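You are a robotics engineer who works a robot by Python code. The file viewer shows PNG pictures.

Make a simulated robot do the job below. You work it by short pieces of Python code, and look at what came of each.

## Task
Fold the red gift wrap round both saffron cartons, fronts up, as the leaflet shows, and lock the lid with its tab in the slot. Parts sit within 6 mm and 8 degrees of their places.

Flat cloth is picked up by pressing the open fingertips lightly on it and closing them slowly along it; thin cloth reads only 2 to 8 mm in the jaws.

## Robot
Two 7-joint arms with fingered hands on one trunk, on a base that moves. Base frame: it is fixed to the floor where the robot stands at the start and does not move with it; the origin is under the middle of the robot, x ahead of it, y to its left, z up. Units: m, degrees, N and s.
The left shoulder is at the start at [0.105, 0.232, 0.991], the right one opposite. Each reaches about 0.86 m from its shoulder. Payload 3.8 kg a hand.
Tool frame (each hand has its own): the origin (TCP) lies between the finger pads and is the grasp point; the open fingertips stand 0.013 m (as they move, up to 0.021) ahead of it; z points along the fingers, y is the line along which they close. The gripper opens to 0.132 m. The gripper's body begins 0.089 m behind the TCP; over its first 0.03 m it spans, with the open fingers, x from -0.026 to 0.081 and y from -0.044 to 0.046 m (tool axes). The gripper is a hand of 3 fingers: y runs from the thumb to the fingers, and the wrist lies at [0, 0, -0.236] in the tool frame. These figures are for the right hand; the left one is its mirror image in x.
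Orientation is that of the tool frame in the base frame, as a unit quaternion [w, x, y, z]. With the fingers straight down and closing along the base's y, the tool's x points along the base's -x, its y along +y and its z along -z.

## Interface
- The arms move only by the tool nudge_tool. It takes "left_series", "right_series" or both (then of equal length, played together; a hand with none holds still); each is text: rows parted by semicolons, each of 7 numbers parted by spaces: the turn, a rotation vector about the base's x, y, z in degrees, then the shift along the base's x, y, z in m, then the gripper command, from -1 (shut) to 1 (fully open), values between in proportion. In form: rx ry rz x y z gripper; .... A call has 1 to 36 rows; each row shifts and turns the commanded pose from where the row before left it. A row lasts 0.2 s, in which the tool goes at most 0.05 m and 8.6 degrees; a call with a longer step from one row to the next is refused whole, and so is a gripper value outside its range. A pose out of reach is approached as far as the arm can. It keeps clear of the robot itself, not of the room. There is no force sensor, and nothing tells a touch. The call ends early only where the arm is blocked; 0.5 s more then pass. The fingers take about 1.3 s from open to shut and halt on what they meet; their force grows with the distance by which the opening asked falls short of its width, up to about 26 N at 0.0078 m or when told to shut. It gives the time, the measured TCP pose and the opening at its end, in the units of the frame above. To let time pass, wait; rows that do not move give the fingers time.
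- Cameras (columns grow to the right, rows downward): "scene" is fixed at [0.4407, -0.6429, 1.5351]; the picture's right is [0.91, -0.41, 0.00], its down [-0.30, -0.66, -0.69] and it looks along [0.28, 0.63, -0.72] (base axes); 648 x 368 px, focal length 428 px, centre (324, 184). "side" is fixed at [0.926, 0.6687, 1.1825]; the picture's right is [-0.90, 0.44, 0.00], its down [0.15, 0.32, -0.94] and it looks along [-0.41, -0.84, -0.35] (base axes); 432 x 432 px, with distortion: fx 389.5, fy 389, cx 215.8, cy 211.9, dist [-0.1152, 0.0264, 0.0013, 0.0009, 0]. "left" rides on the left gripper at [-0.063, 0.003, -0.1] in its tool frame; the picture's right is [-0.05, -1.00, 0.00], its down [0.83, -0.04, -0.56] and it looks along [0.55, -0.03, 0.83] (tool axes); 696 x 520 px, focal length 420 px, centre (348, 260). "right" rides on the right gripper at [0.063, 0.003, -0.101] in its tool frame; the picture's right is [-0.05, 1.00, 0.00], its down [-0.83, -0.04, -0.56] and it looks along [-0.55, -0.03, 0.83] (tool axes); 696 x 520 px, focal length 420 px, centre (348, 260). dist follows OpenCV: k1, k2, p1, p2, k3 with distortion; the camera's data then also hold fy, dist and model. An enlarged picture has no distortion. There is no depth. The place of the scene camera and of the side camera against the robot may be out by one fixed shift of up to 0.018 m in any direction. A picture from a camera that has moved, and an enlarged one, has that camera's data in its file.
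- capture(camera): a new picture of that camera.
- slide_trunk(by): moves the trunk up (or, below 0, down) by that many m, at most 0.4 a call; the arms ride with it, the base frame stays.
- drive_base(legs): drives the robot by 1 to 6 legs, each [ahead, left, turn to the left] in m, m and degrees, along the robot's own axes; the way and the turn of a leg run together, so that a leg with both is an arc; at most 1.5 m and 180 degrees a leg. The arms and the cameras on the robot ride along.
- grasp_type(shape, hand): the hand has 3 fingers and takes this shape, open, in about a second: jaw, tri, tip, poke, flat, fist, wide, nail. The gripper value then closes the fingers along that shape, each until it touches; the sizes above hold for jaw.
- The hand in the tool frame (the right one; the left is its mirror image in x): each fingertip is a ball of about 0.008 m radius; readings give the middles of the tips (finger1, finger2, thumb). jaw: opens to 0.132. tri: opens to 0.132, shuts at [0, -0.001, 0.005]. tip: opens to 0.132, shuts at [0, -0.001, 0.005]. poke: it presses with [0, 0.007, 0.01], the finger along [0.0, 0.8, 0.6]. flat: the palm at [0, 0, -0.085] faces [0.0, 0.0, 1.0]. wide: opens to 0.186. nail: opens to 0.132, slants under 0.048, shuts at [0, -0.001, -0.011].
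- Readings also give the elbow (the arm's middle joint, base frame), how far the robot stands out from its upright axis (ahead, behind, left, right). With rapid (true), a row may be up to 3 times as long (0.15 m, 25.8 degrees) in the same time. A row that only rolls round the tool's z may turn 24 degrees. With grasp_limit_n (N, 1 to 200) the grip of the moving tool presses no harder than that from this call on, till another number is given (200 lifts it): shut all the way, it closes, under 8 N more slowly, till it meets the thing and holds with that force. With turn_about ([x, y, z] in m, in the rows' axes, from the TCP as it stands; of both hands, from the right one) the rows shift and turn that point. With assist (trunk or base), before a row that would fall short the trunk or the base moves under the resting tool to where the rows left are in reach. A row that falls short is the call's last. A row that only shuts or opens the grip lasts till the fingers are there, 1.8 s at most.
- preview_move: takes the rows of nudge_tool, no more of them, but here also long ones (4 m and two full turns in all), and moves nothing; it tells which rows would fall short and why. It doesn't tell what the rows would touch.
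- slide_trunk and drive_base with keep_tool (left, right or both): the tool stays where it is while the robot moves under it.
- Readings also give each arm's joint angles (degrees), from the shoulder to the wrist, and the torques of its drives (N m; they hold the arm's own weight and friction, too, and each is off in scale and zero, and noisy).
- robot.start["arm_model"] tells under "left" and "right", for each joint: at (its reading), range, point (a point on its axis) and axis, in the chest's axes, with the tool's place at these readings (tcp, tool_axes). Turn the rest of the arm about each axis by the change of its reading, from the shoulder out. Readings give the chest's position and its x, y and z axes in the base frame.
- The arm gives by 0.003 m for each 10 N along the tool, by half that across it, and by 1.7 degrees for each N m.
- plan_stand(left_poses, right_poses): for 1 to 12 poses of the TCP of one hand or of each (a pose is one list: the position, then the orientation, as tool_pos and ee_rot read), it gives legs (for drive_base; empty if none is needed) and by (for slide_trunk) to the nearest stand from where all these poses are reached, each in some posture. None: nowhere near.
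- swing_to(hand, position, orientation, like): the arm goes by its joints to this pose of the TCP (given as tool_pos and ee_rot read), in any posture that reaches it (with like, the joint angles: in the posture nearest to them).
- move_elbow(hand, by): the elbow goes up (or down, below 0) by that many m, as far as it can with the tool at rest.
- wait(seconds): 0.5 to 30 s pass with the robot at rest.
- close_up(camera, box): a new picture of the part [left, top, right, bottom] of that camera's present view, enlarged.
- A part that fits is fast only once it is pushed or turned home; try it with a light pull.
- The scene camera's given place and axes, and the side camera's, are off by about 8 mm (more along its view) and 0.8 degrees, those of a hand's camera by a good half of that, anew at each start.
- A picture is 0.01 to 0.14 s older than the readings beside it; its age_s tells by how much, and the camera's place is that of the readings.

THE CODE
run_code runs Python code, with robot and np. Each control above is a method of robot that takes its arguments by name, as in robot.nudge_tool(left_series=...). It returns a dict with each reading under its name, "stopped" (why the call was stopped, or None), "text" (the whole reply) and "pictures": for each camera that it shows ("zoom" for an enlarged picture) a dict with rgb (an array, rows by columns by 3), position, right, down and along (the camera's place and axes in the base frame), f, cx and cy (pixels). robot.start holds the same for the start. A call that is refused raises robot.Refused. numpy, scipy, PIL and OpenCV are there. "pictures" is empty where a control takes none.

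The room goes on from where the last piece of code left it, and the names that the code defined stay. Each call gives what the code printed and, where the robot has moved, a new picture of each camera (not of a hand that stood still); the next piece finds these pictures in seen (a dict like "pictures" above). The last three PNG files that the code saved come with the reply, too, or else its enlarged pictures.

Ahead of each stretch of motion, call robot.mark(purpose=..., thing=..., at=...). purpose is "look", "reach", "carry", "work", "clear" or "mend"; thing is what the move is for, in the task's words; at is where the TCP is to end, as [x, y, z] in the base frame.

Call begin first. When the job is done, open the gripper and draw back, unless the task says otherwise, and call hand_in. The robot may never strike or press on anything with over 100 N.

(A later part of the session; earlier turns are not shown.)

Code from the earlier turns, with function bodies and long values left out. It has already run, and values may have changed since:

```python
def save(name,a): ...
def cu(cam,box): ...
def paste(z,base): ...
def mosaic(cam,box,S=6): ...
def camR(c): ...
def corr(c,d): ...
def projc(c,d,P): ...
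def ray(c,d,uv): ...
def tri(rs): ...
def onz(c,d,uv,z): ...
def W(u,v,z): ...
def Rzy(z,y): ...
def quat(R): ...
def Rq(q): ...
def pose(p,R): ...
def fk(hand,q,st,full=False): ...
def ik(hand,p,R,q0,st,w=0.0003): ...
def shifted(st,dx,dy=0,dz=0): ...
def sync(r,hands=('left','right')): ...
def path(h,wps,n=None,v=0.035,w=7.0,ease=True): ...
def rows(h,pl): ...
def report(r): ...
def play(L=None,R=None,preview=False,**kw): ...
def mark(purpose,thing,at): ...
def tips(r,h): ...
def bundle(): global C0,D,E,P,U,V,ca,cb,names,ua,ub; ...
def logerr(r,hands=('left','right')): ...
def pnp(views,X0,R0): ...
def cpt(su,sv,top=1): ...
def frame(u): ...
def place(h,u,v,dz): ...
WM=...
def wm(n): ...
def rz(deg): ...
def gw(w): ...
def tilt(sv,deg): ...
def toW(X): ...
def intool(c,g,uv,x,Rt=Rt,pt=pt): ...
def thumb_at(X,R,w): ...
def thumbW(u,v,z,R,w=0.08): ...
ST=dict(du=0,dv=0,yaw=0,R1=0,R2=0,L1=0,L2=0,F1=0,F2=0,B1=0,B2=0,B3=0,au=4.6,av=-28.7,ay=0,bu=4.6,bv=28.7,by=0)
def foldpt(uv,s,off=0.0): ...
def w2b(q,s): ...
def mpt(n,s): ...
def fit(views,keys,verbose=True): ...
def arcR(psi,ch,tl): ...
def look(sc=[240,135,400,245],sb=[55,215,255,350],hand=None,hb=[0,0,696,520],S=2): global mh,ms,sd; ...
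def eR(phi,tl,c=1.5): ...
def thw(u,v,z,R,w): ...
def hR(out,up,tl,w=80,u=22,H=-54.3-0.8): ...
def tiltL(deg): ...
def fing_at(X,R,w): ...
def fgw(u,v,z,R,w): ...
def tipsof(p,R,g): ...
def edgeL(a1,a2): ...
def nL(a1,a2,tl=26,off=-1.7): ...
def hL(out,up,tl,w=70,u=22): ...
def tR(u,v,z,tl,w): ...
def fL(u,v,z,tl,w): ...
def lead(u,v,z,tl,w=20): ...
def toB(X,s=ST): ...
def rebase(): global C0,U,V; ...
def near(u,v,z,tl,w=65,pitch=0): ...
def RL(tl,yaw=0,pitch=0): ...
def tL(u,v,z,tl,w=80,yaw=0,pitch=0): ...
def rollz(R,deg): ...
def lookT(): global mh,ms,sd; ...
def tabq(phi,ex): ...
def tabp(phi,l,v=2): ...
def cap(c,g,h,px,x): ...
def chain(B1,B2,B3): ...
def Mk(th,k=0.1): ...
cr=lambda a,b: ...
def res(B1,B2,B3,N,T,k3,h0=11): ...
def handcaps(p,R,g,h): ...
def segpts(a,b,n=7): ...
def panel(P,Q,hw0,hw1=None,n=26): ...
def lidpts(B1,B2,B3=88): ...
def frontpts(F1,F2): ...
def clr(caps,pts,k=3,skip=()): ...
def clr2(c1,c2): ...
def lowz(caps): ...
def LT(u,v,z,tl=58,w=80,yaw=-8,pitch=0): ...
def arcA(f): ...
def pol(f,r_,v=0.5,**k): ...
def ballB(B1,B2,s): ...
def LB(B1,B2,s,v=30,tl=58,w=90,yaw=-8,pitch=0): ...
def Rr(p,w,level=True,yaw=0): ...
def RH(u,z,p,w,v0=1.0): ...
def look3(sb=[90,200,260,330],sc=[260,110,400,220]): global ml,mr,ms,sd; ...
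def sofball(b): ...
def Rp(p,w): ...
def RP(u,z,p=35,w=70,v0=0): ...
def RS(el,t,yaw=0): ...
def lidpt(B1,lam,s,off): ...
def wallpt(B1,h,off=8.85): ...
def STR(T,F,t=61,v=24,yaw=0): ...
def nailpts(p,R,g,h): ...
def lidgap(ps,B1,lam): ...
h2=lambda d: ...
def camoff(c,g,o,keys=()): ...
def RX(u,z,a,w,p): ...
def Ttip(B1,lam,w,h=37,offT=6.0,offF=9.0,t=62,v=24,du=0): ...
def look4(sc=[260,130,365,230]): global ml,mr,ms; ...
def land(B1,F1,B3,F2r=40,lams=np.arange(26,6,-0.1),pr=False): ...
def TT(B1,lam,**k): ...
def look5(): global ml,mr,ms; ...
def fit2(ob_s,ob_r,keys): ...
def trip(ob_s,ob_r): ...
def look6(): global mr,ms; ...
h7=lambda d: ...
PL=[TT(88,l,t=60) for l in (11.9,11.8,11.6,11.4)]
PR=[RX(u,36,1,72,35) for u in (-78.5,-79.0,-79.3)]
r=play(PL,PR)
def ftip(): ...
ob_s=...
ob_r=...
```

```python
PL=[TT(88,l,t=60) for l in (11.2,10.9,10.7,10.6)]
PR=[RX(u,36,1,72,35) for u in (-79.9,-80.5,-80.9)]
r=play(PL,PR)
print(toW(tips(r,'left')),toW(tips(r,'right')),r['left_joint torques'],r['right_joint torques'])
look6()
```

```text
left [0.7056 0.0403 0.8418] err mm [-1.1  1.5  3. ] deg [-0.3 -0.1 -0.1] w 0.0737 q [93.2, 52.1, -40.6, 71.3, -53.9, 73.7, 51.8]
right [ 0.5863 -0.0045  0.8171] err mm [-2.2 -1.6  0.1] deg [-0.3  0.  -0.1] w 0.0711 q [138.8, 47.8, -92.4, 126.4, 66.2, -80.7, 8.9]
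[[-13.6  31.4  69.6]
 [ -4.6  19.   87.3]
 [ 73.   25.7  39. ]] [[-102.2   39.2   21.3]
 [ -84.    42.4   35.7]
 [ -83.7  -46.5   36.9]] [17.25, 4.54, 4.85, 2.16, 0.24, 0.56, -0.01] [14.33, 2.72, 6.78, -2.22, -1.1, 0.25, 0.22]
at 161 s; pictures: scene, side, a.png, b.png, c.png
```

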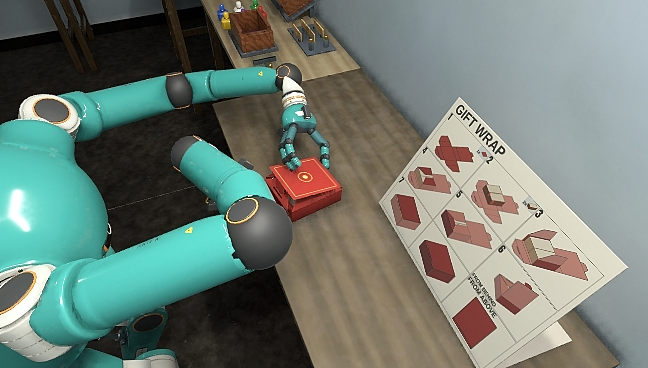

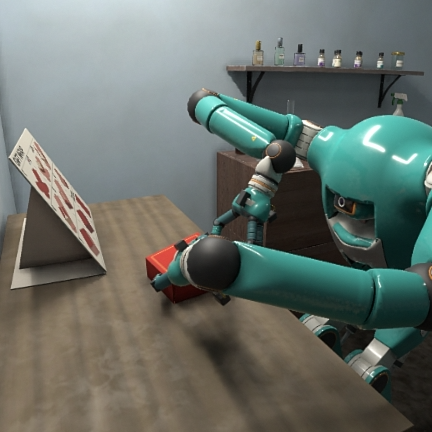

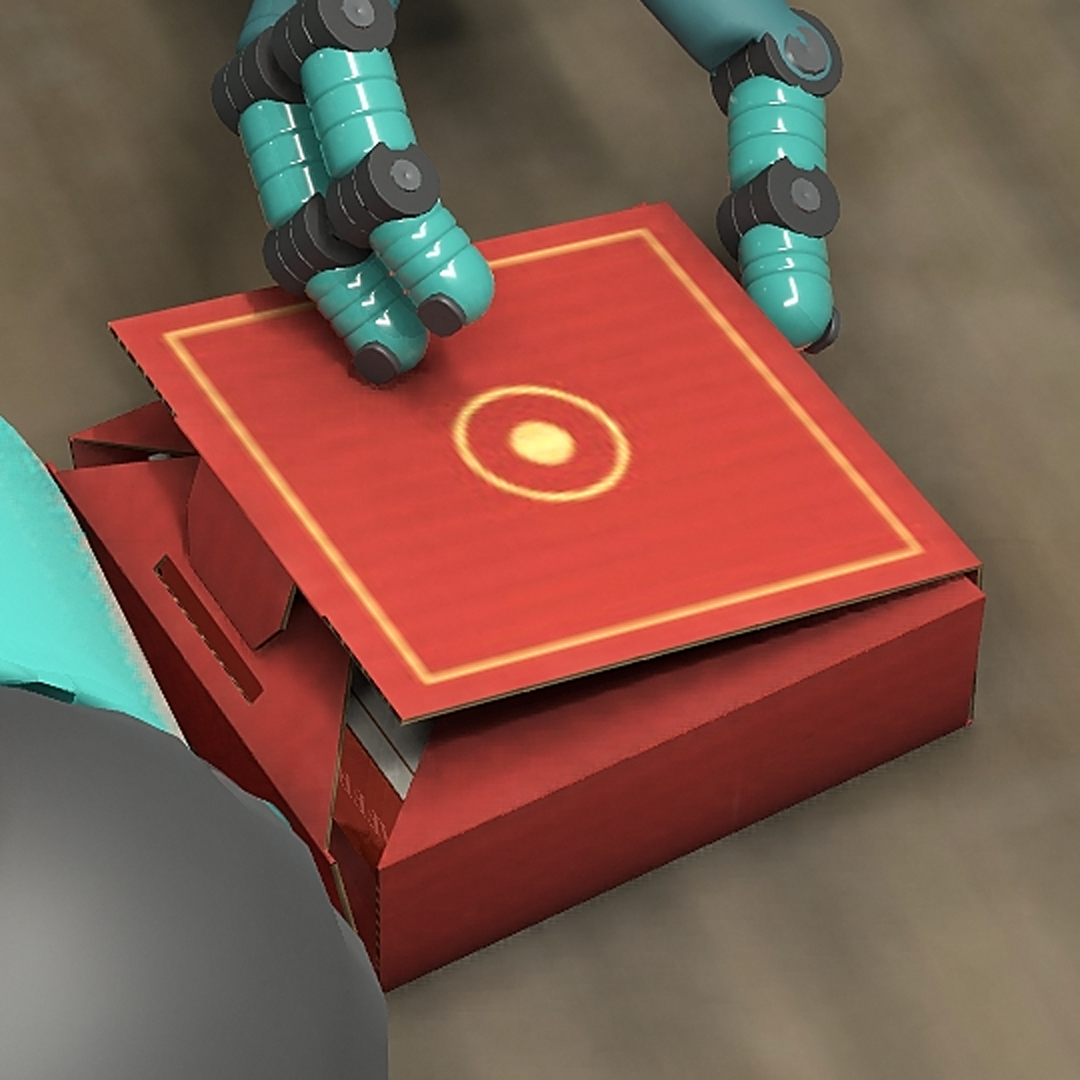

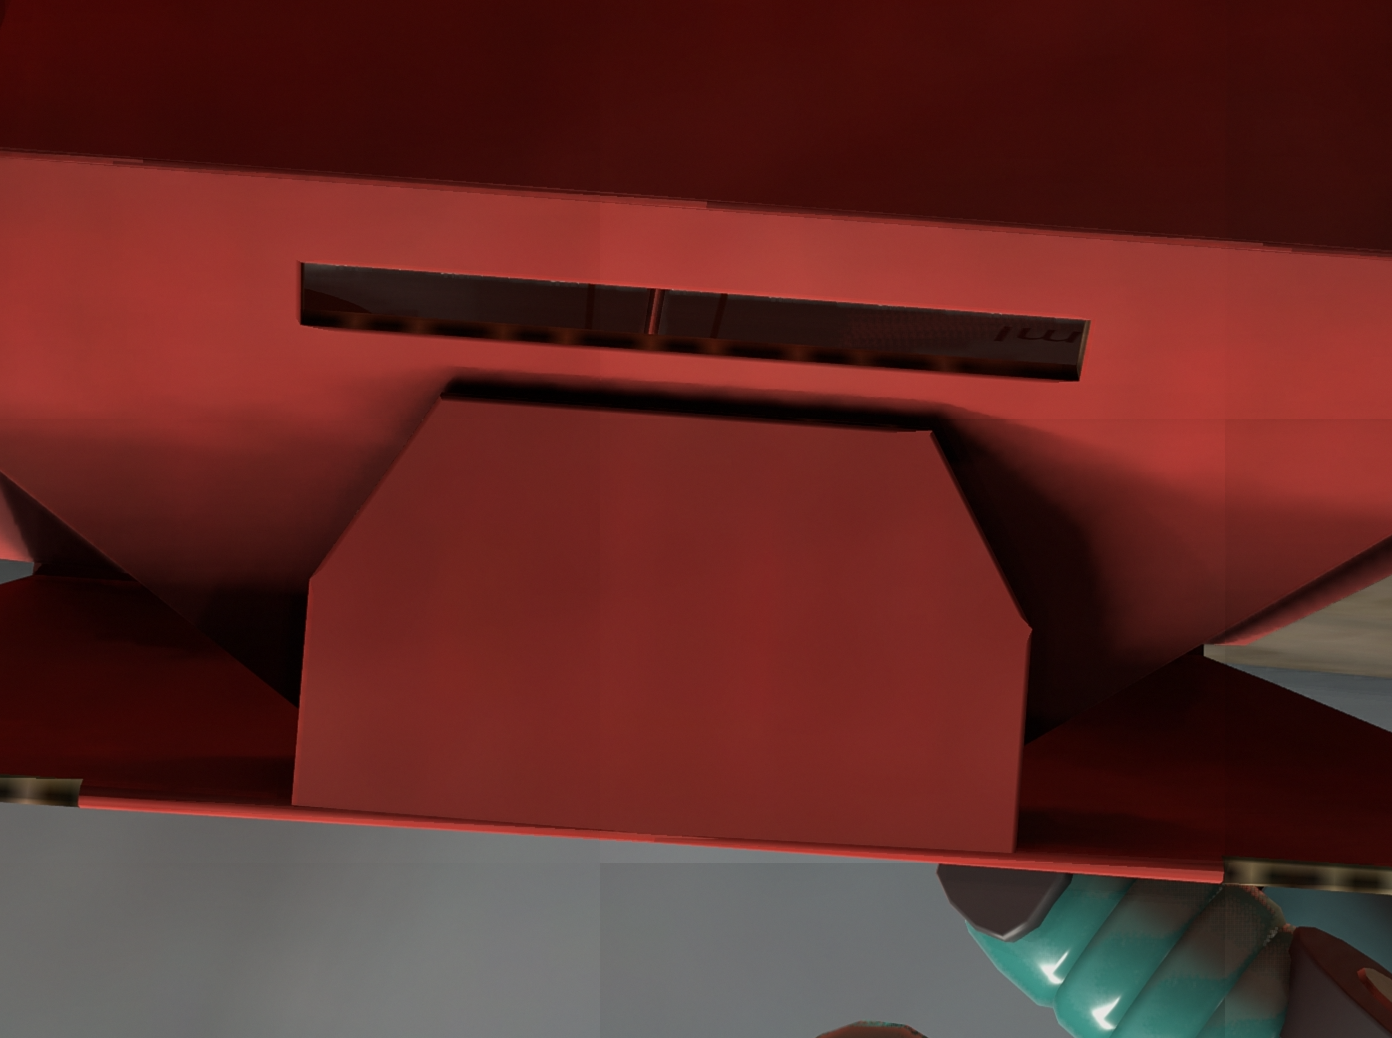

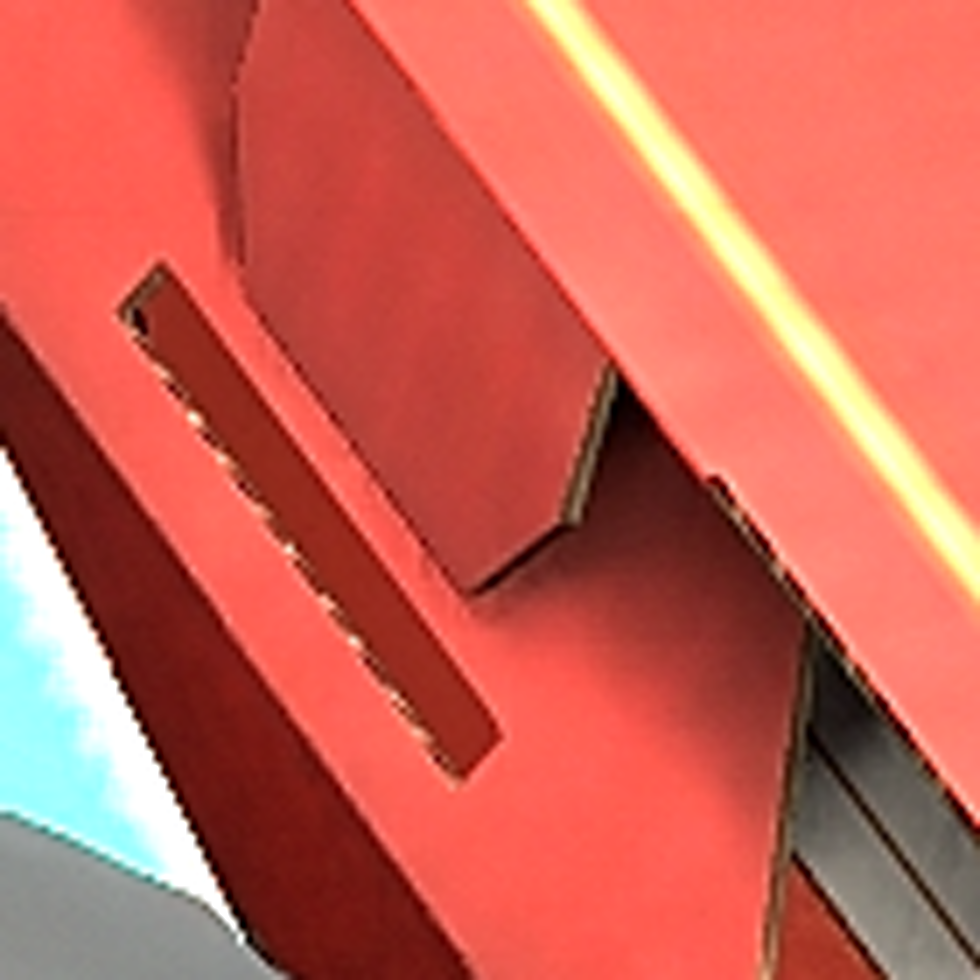

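```python
ob_s={**h7(dict(sLio=(116,313),sLoo=(161,262),sRio=(458,785),sRoo=(502,738),tRo=(470,595),tLo=(243,296),t1Ro=(562,521))),
      **h2(dict(lidLo=(107,323),lidRo=(401,721),BwRo=(980,569),BwLo=(667,204),BR=(970,721),RwFo=(381,871),RwBo=(986,598),FwRo=(329,860),FwLo=(48,464)))}
ob_r=dict(sRio=(299,261),sLio=(1090,321),sRoo=(300,324),sLoo=(1079,380),tRo=(442,399),tLo=(931,432),t1Ro=(311,579),t1Lo=(1031,629),t0Ro=(294,804),t0Lo=(1013,851))
fit2(ob_s,ob_r,['du','dv','yaw','B1','B2','B3','R1','F1','F2'])
print(trip(ob_s,ob_r)); print('now',ftip())
for f in (84,86,87,88): print(f,land(ST['B1'],f,88,40))
```

```text
cam [-0.6 -0.8  0.6] {'du': -1.3, 'dv': -0.2, 'yaw': 0.8, 'B1': 89.1, 'B2': 78.9, 'B3': 83.5, 'R1': 84.5, 'F1': 81.4, 'F2': 56.9} lam 12.1 phi 41.7 sum 170.4
{'sLio': [-0.1, -0.3], 'sLoo': [-0.5, -0.3], 'sRio': [-0.5, 0.4], 'sRoo': [-0.5, -0.4], 'tRo': [-0.9, 0.8], 'tLo': [0.4, 0.2], 't1Ro': [-0.7, 0.6], 'lidLo': [0.8, 0.1], 'lidRo': [0.2, -0.5], 'BwRo': [0.5, -2.9], 'BwLo': [-0.0, -1.6], 'BR': [0.3, 1.2], 'RwFo': [-0.1, -0.3], 'RwBo': [0.1, 0.3], 'FwRo': [1.4, 2.2], 'FwLo': [-0.2, -0.8]}
{'sRio': [1.6, 0.3], 'sLio': [-0.6, -0.3], 'sRoo': [1.0, -0.2], 'sLoo': [-0.6, -0.1], 'tRo': [-0.2, -2.2], 'tLo': [0.1, -1.5], 't1Ro': [0.1, -0.1], 't1Lo': [-0.2, -0.1], 't0Ro': [-0.4, 3.1], 't0Lo': [-0.1, 3.4]}
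{'sLio': [-70.8, 20.0, 46.3], 'sLoo': [-67.8, 20.1, 48.8], 'sRio': [-70.1, -21.1, 46.2], 'sRoo': [-67.2, -20.9, 48.8], 'tRo': [-65.1, -13.3, 51.7], 'tLo': [-66.1, 12.5, 51.7], 't1Ro': [-61.9, -19.3, 61.0]}
now (112.8, 0.3)
84 (np.float64(11.4), 35.0, np.float64(10.2))
86 (np.float64(10.7), 31.6, np.float64(8.0))
87 (np.float64(10.4), 30.2, np.float64(6.9))
88 (np.float64(10.2), 29.2, np.float64(6.0))
at 161 s; pictures: none, as the robot has not moved
```

```python
PL=[TT(88,l,t=60) for l in (10.3,10.0,9.8,9.7)]
PR=[RX(u,36,1,72,35) for u in (-81.3,-81.7,-81.7,-81.2,-80.3,-79.3,-78.3,-77.5,-77.1)]
r=play(PL,PR)
print(toW(tips(r,'left')),toW(tips(r,'right')),r['left_joint torques'],r['right_joint torques'])
look6()
```

```text
left [0.7064 0.0414 0.841 ] err mm [0.1 2.6 2.8] deg [-0.1 -0.1 -0.1] w 0.0742 q [93.0, 52.3, -40.5, 71.7, -54.3, 73.3, 51.2]
right [ 0.5912 -0.0027  0.8172] err mm [-1.1 -0.3  0.2] deg [-0.3  0.   0.1] w 0.0714 q [138.6, 47.9, -92.4, 125.7, 66.1, -80.3, 8.2]
[[-13.9  32.3  68.6]
 [ -4.1  19.9  85.9]
 [ 74.3  26.7  38.8]] [[-97.2  40.4  21.4]
 [-78.7  44.8  35.2]
 [-78.5 -45.2  36.9]] [18.65, 4.98, 5.9, 1.86, 0.36, 0.25, 0.09] [13.76, 3.2, 5.98, -2.05, -0.51, -0.08, 0.17]
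at 163 s; pictures: scene, right, side, a.png, b.png, c.png
```

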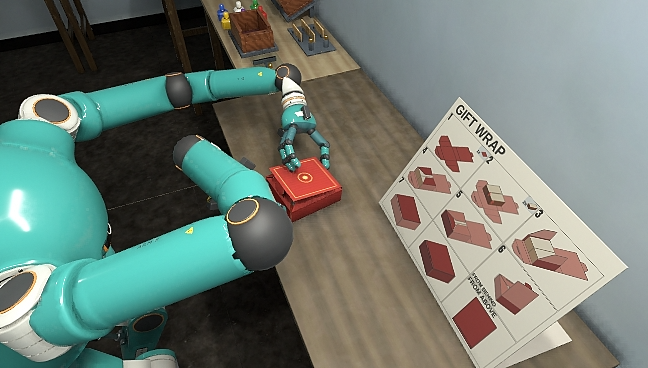

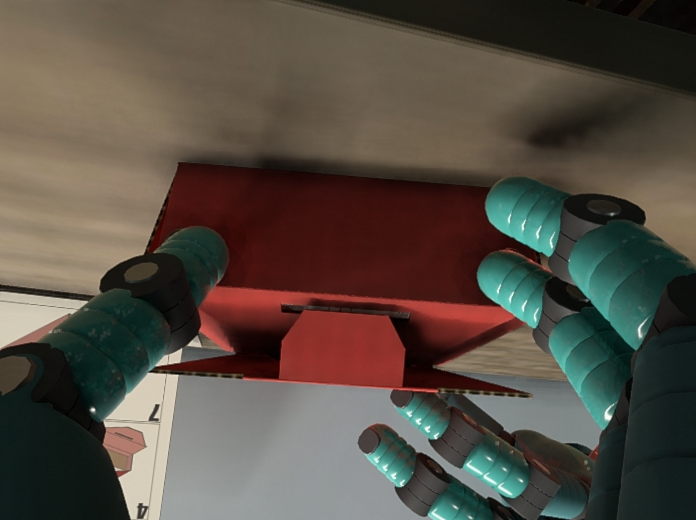

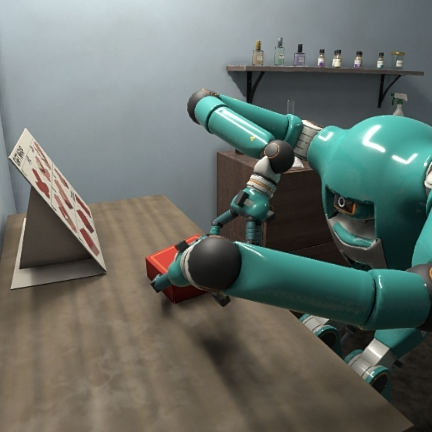

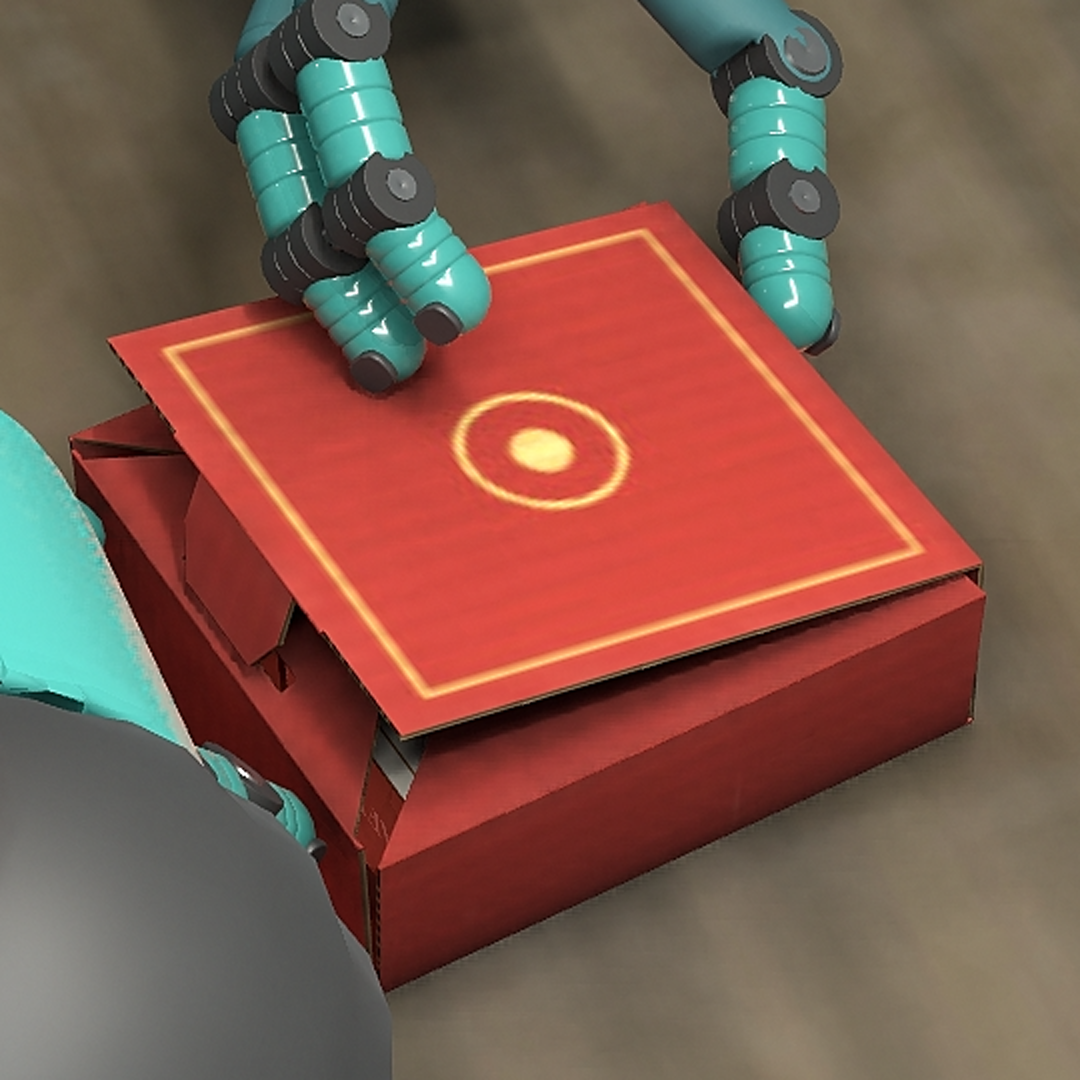

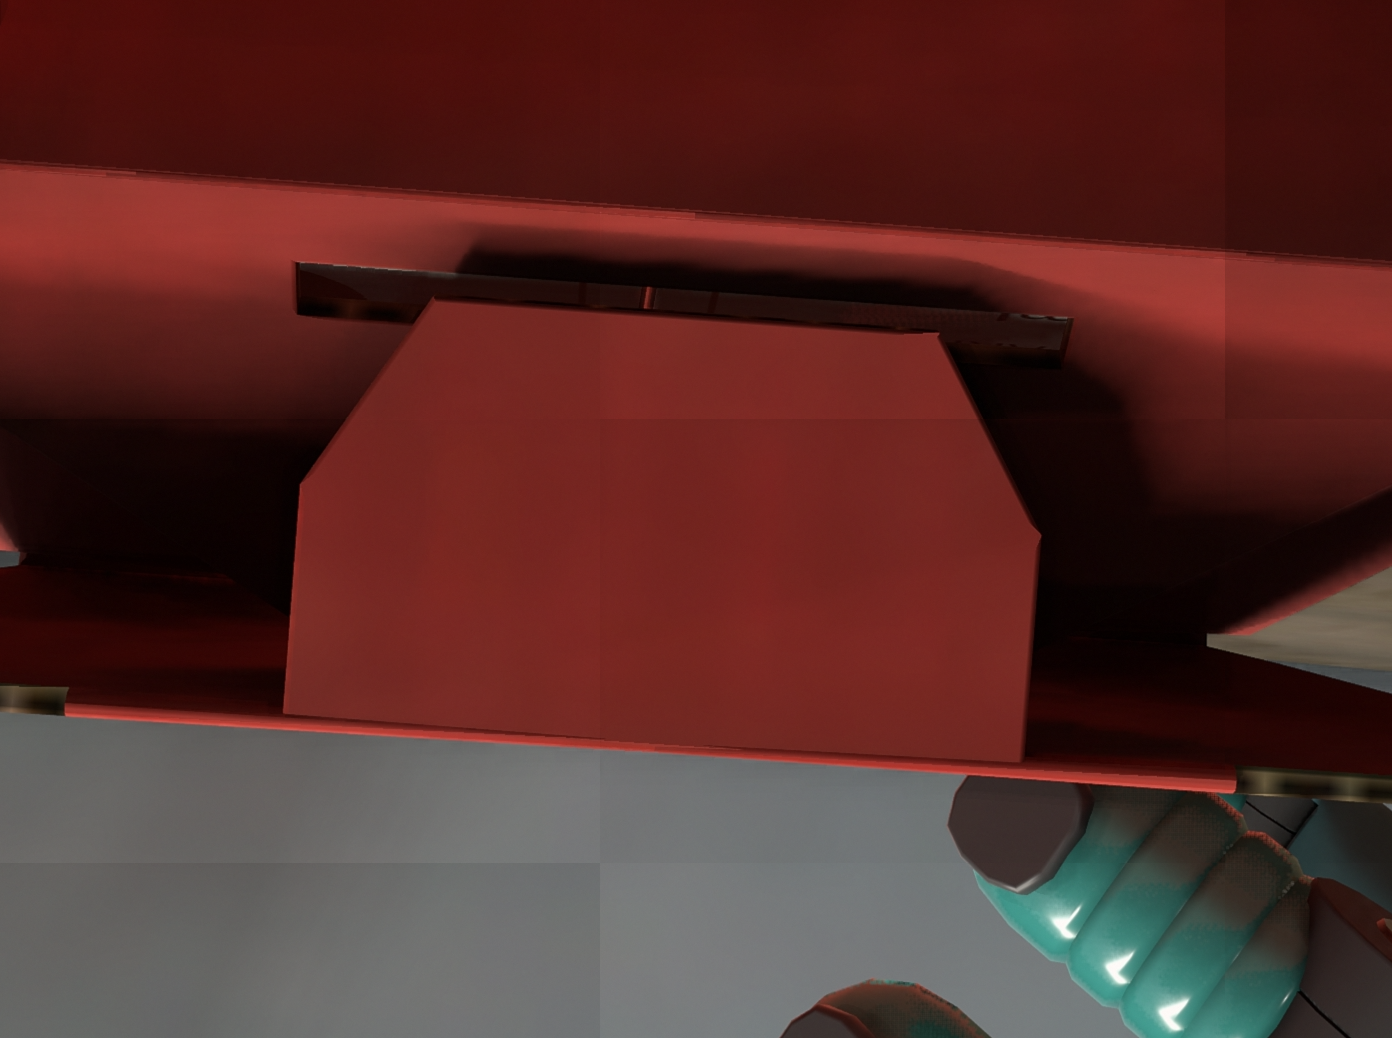

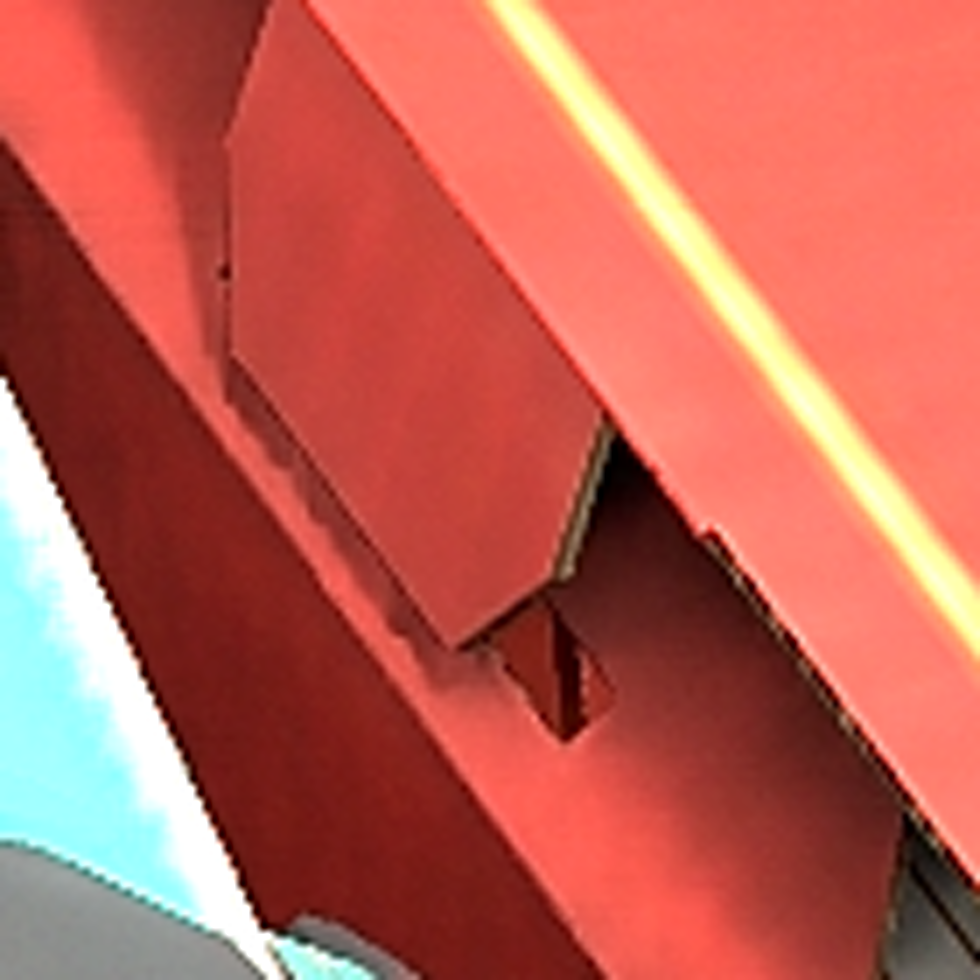

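```python
ob_s={**h7(dict(sRio=(565,746),sRoo=(617,697),tRo=(452,649),tLo=(230,354),t1Ro=(554,577),t1Lo=(228,143))),
      **h2(dict(lidLo=(106,340),lidRo=(400,737),BwRo=(981,569),BwLo=(667,204),BR=(970,721),RwFo=(381,871),RwBo=(987,597),FwRo=(358,843)))}
ob_r=dict(sRio=(294,262),sLio=(1074,318),sRoo=(297,314),sLoo=(1060,368),tRo=(434,299),tLo=(938,334),t1Ro=(302,485),t1Lo=(1040,535),t0Ro=(285,712),t0Lo=(1022,760))
ST.update(F1=88,F2=62)
fit2(ob_s,ob_r,['du','dv','yaw','B1','B2','B3','R1','F1','F2'])
print(trip(ob_s,ob_r)); print('now',ftip())
print({n:toW(mpt(n,ST))[0].tolist() for n in ['sRio','sRi','sRoo','tRo','tR']})
for f in (ST['F1'],84,85,86,87,88): print(f,land(ST['B1'],f,ST['B3'],40))
```

```text
cam [-2.  -1.5  1.3] {'du': -1.3, 'dv': -0.2, 'yaw': 0.9, 'B1': 88.8, 'B2': 80.9, 'B3': 79.7, 'R1': 84.6, 'F1': 88.8, 'F2': 60.7} lam 10.3 phi 30.5 sum 177.7
{'sRio': [-0.6, 0.0], 'sRoo': [-0.6, 0.2], 'tRo': [-0.4, 1.0], 'tLo': [0.1, -0.1], 't1Ro': [-1.0, 0.5], 't1Lo': [-0.3, -0.6], 'lidLo': [0.8, -0.5], 'lidRo': [0.2, -0.7], 'BwRo': [0.5, -3.4], 'BwLo': [0.1, -1.9], 'BR': [0.4, 1.0], 'RwFo': [0.2, -0.3], 'RwBo': [-0.3, 0.4], 'FwRo': [0.8, 3.8]}
{'sRio': [1.3, 0.2], 'sLio': [-1.0, 0.1], 'sRoo': [0.8, -0.0], 'sLoo': [-0.4, 0.0], 'tRo': [0.1, -2.0], 'tLo': [0.2, -1.7], 't1Ro': [-0.1, -0.5], 't1Lo': [-0.1, -0.2], 't0Ro': [-0.3, 3.3], 't0Lo': [-0.3, 3.5]}
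{'sRio': [-63.4, -20.2, 45.6], 'sRoo': [-60.1, -20.0, 47.5], 'tRo': [-66.2, -12.6, 47.7], 'tLo': [-67.2, 13.0, 47.8], 't1Ro': [-62.4, -18.5, 56.9], 't1Lo': [-63.5, 19.0, 56.9]}
now (101.8, -0.0)
{'sRio': [-64.2, -21.6, 46.6], 'sRi': [-63.6, -21.6, 45.6], 'sRoo': [-60.9, -21.5, 48.5], 'tRo': [-67.1, -14.2, 48.4], 'tR': [-66.0, -14.2, 48.0]}
88.81778177026203 (np.float64(8.9), np.float64(24.9), np.float64(1.9))
84 (np.float64(9.7), 28.9, np.float64(6.1))
85 (np.float64(9.5), 27.9, np.float64(5.2))
86 (np.float64(9.3), 26.9, np.float64(4.3))
87 (np.float64(9.2), 26.3, np.float64(3.5))
88 (np.float64(9.0), 25.4, np.float64(2.6))
at 163 s; pictures: none, as the robot has not moved
```

```python
PR=[RX(u,36,1,72,35) for u in (-77.8,-79.0,-79.9,-80.2)]
r=play(None,PR)
print(toW(tips(r,'left')),toW(tips(r,'right')))
look6()
```

```text
left [0.7065 0.0416 0.8408] err mm [0.2 2.8 2.6] deg [-0.  -0.2 -0.2] w 0.0761 q [92.9, 52.3, -40.5, 71.8, -54.4, 73.3, 51.2]
right [ 0.5881 -0.0036  0.8171] err mm [-1.1 -0.8  0.1] deg [-0.2 -0.1 -0. ] w 0.0722 q [138.6, 47.8, -92.4, 126.0, 66.0, -80.6, 8.7]
[[-13.8  32.5  68.3]
 [ -4.   20.1  85.6]
 [ 74.3  26.2  37.7]] [[-100.3   39.9   21.4]
 [ -81.4   43.4   35.7]
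 [ -81.8  -45.8   36.8]]
at 164 s; pictures: scene, side, a.png, b.png, c.png
```

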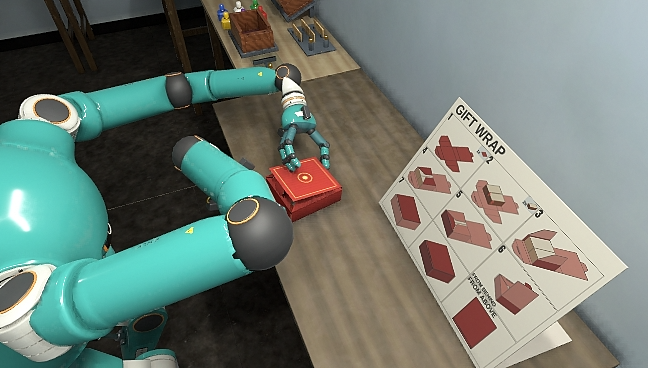

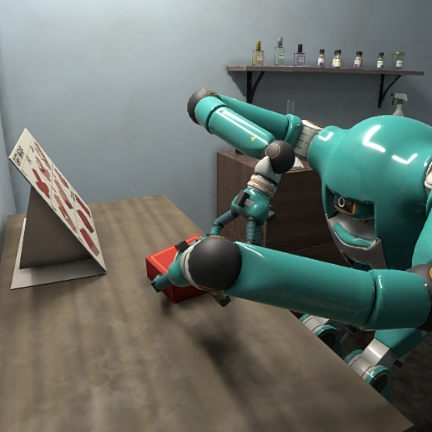

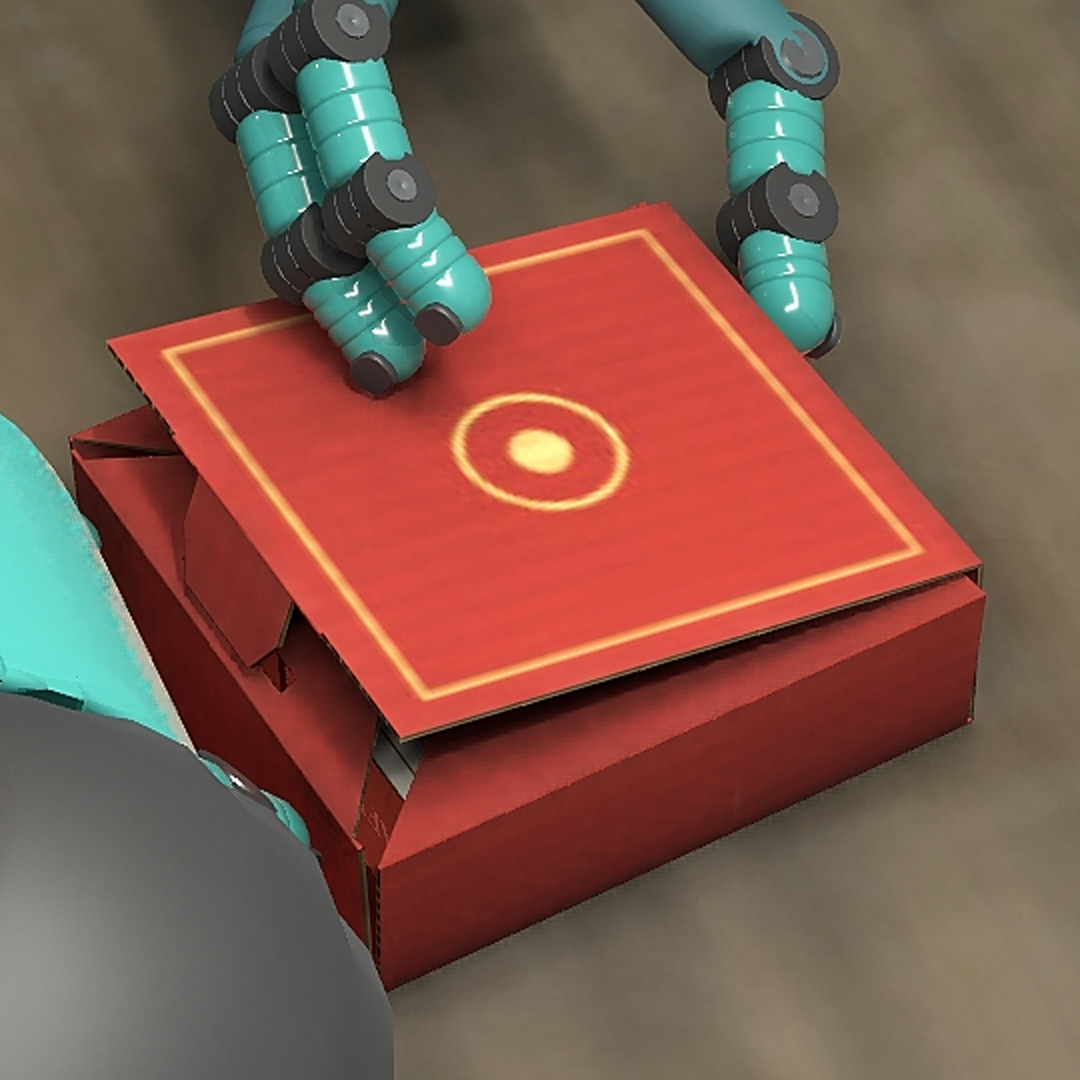

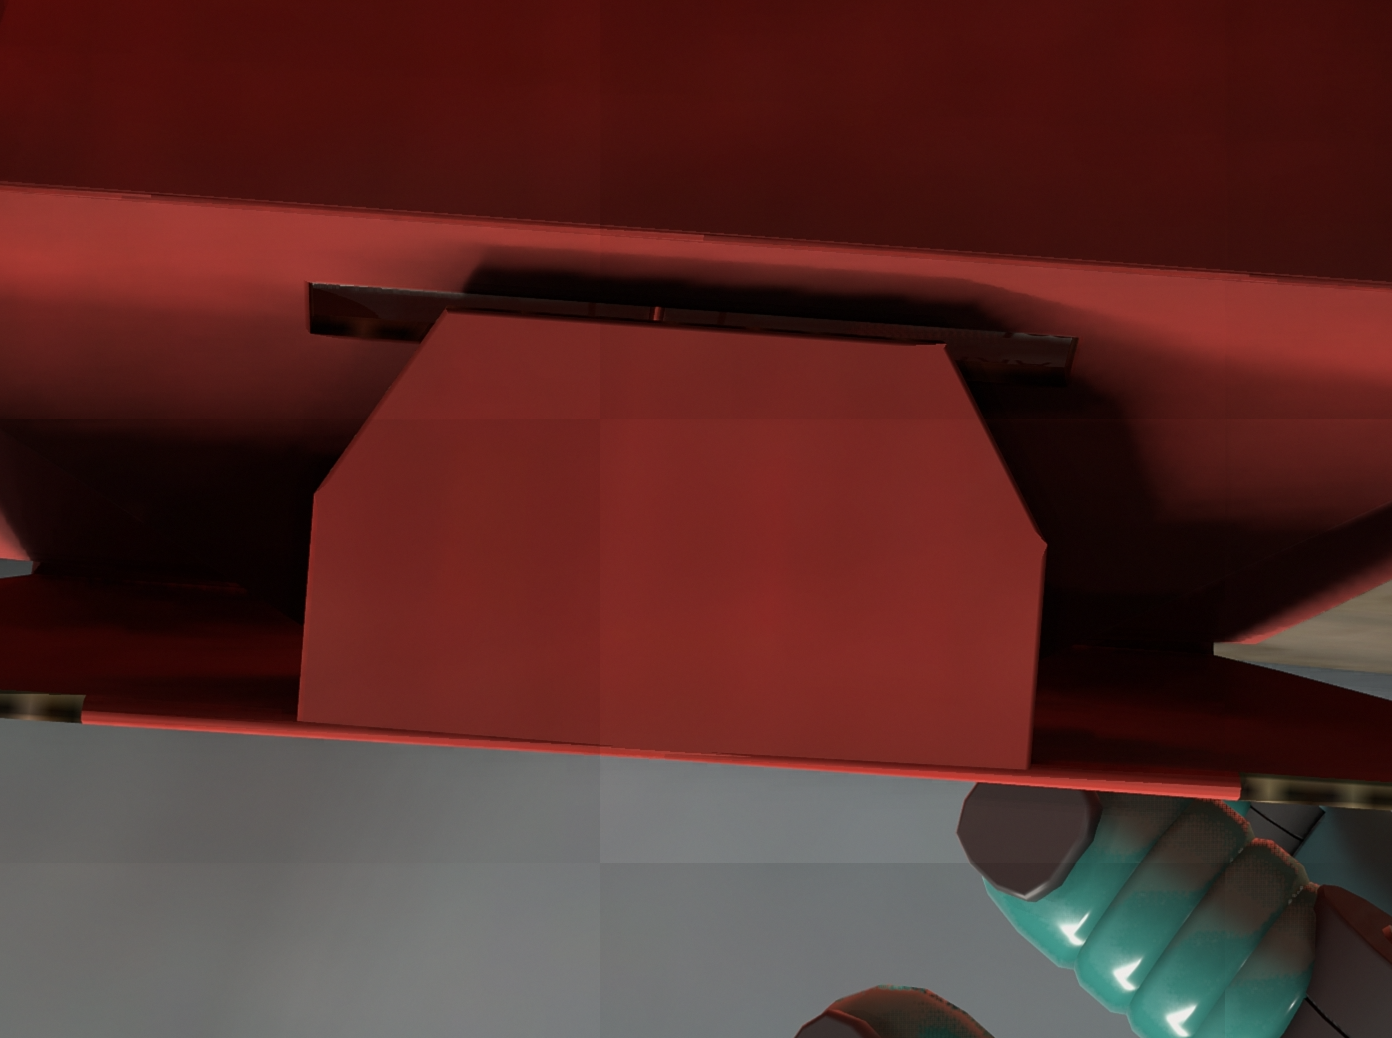

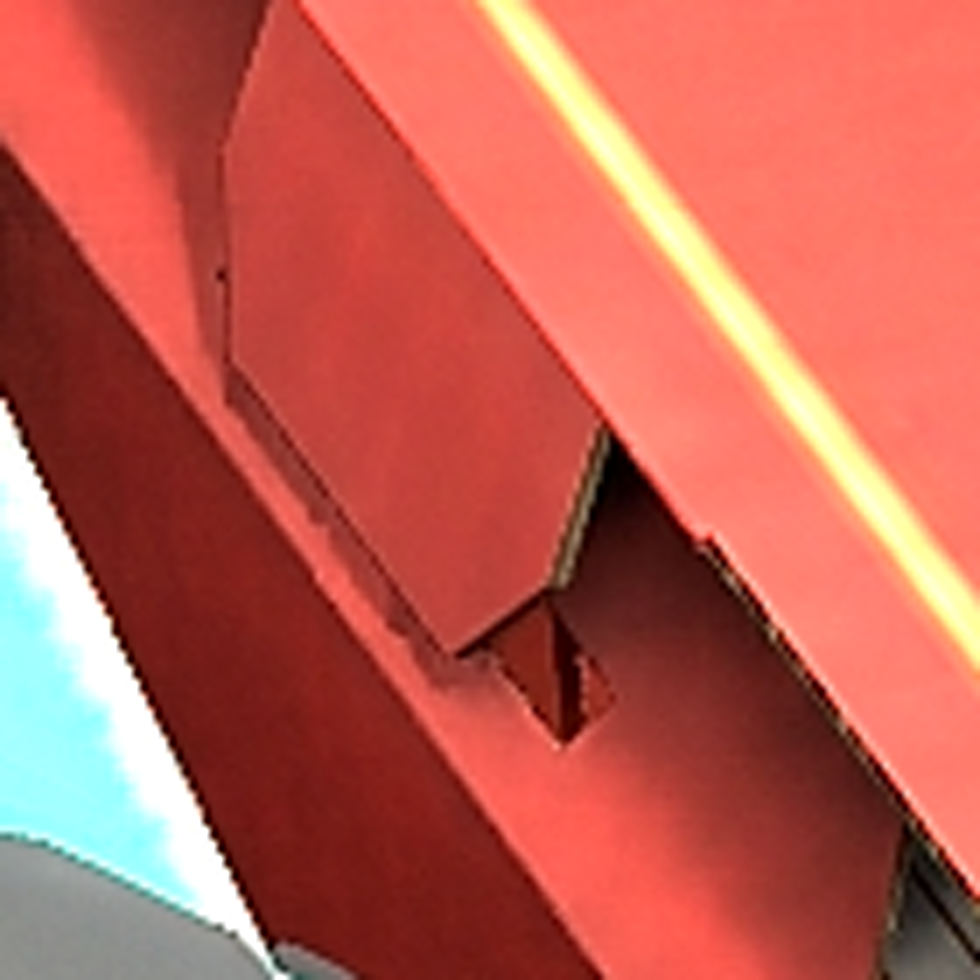

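```python
PL=[TT(88,l,t=60) for l in (10.4,11.2,11.5,11.5,11.2,10.6,10.1,9.8)]
mark('mend','tab of the lid into the slot',PL[-1][0])
r=play(PL,None)
print(toW(tips(r,'left')),toW(tips(r,'right')))
look6()
```

```text
left [0.706  0.0404 0.8405] err mm [-0.4  1.6  2.2] deg [-0.2 -0.   0.1] w 0.0739 q [92.9, 52.3, -40.5, 71.9, -54.2, 73.2, 51.4]
right [ 0.5891 -0.0043  0.8164] err mm [-0.1 -1.5 -0.6] deg [-0.3 -0.1  0.1] w 0.0713 q [138.6, 47.9, -92.4, 126.1, 66.0, -80.6, 8.6]
[[-13.8  32.   66.6]
 [ -4.4  18.9  85.5]
 [ 74.4  25.9  37.6]] [[-99.5  39.1  20.6]
 [-80.   43.4  35.5]
 [-80.8 -46.6  36.2]]
at 167 s; pictures: scene, side, a.png, b.png, c.png
```

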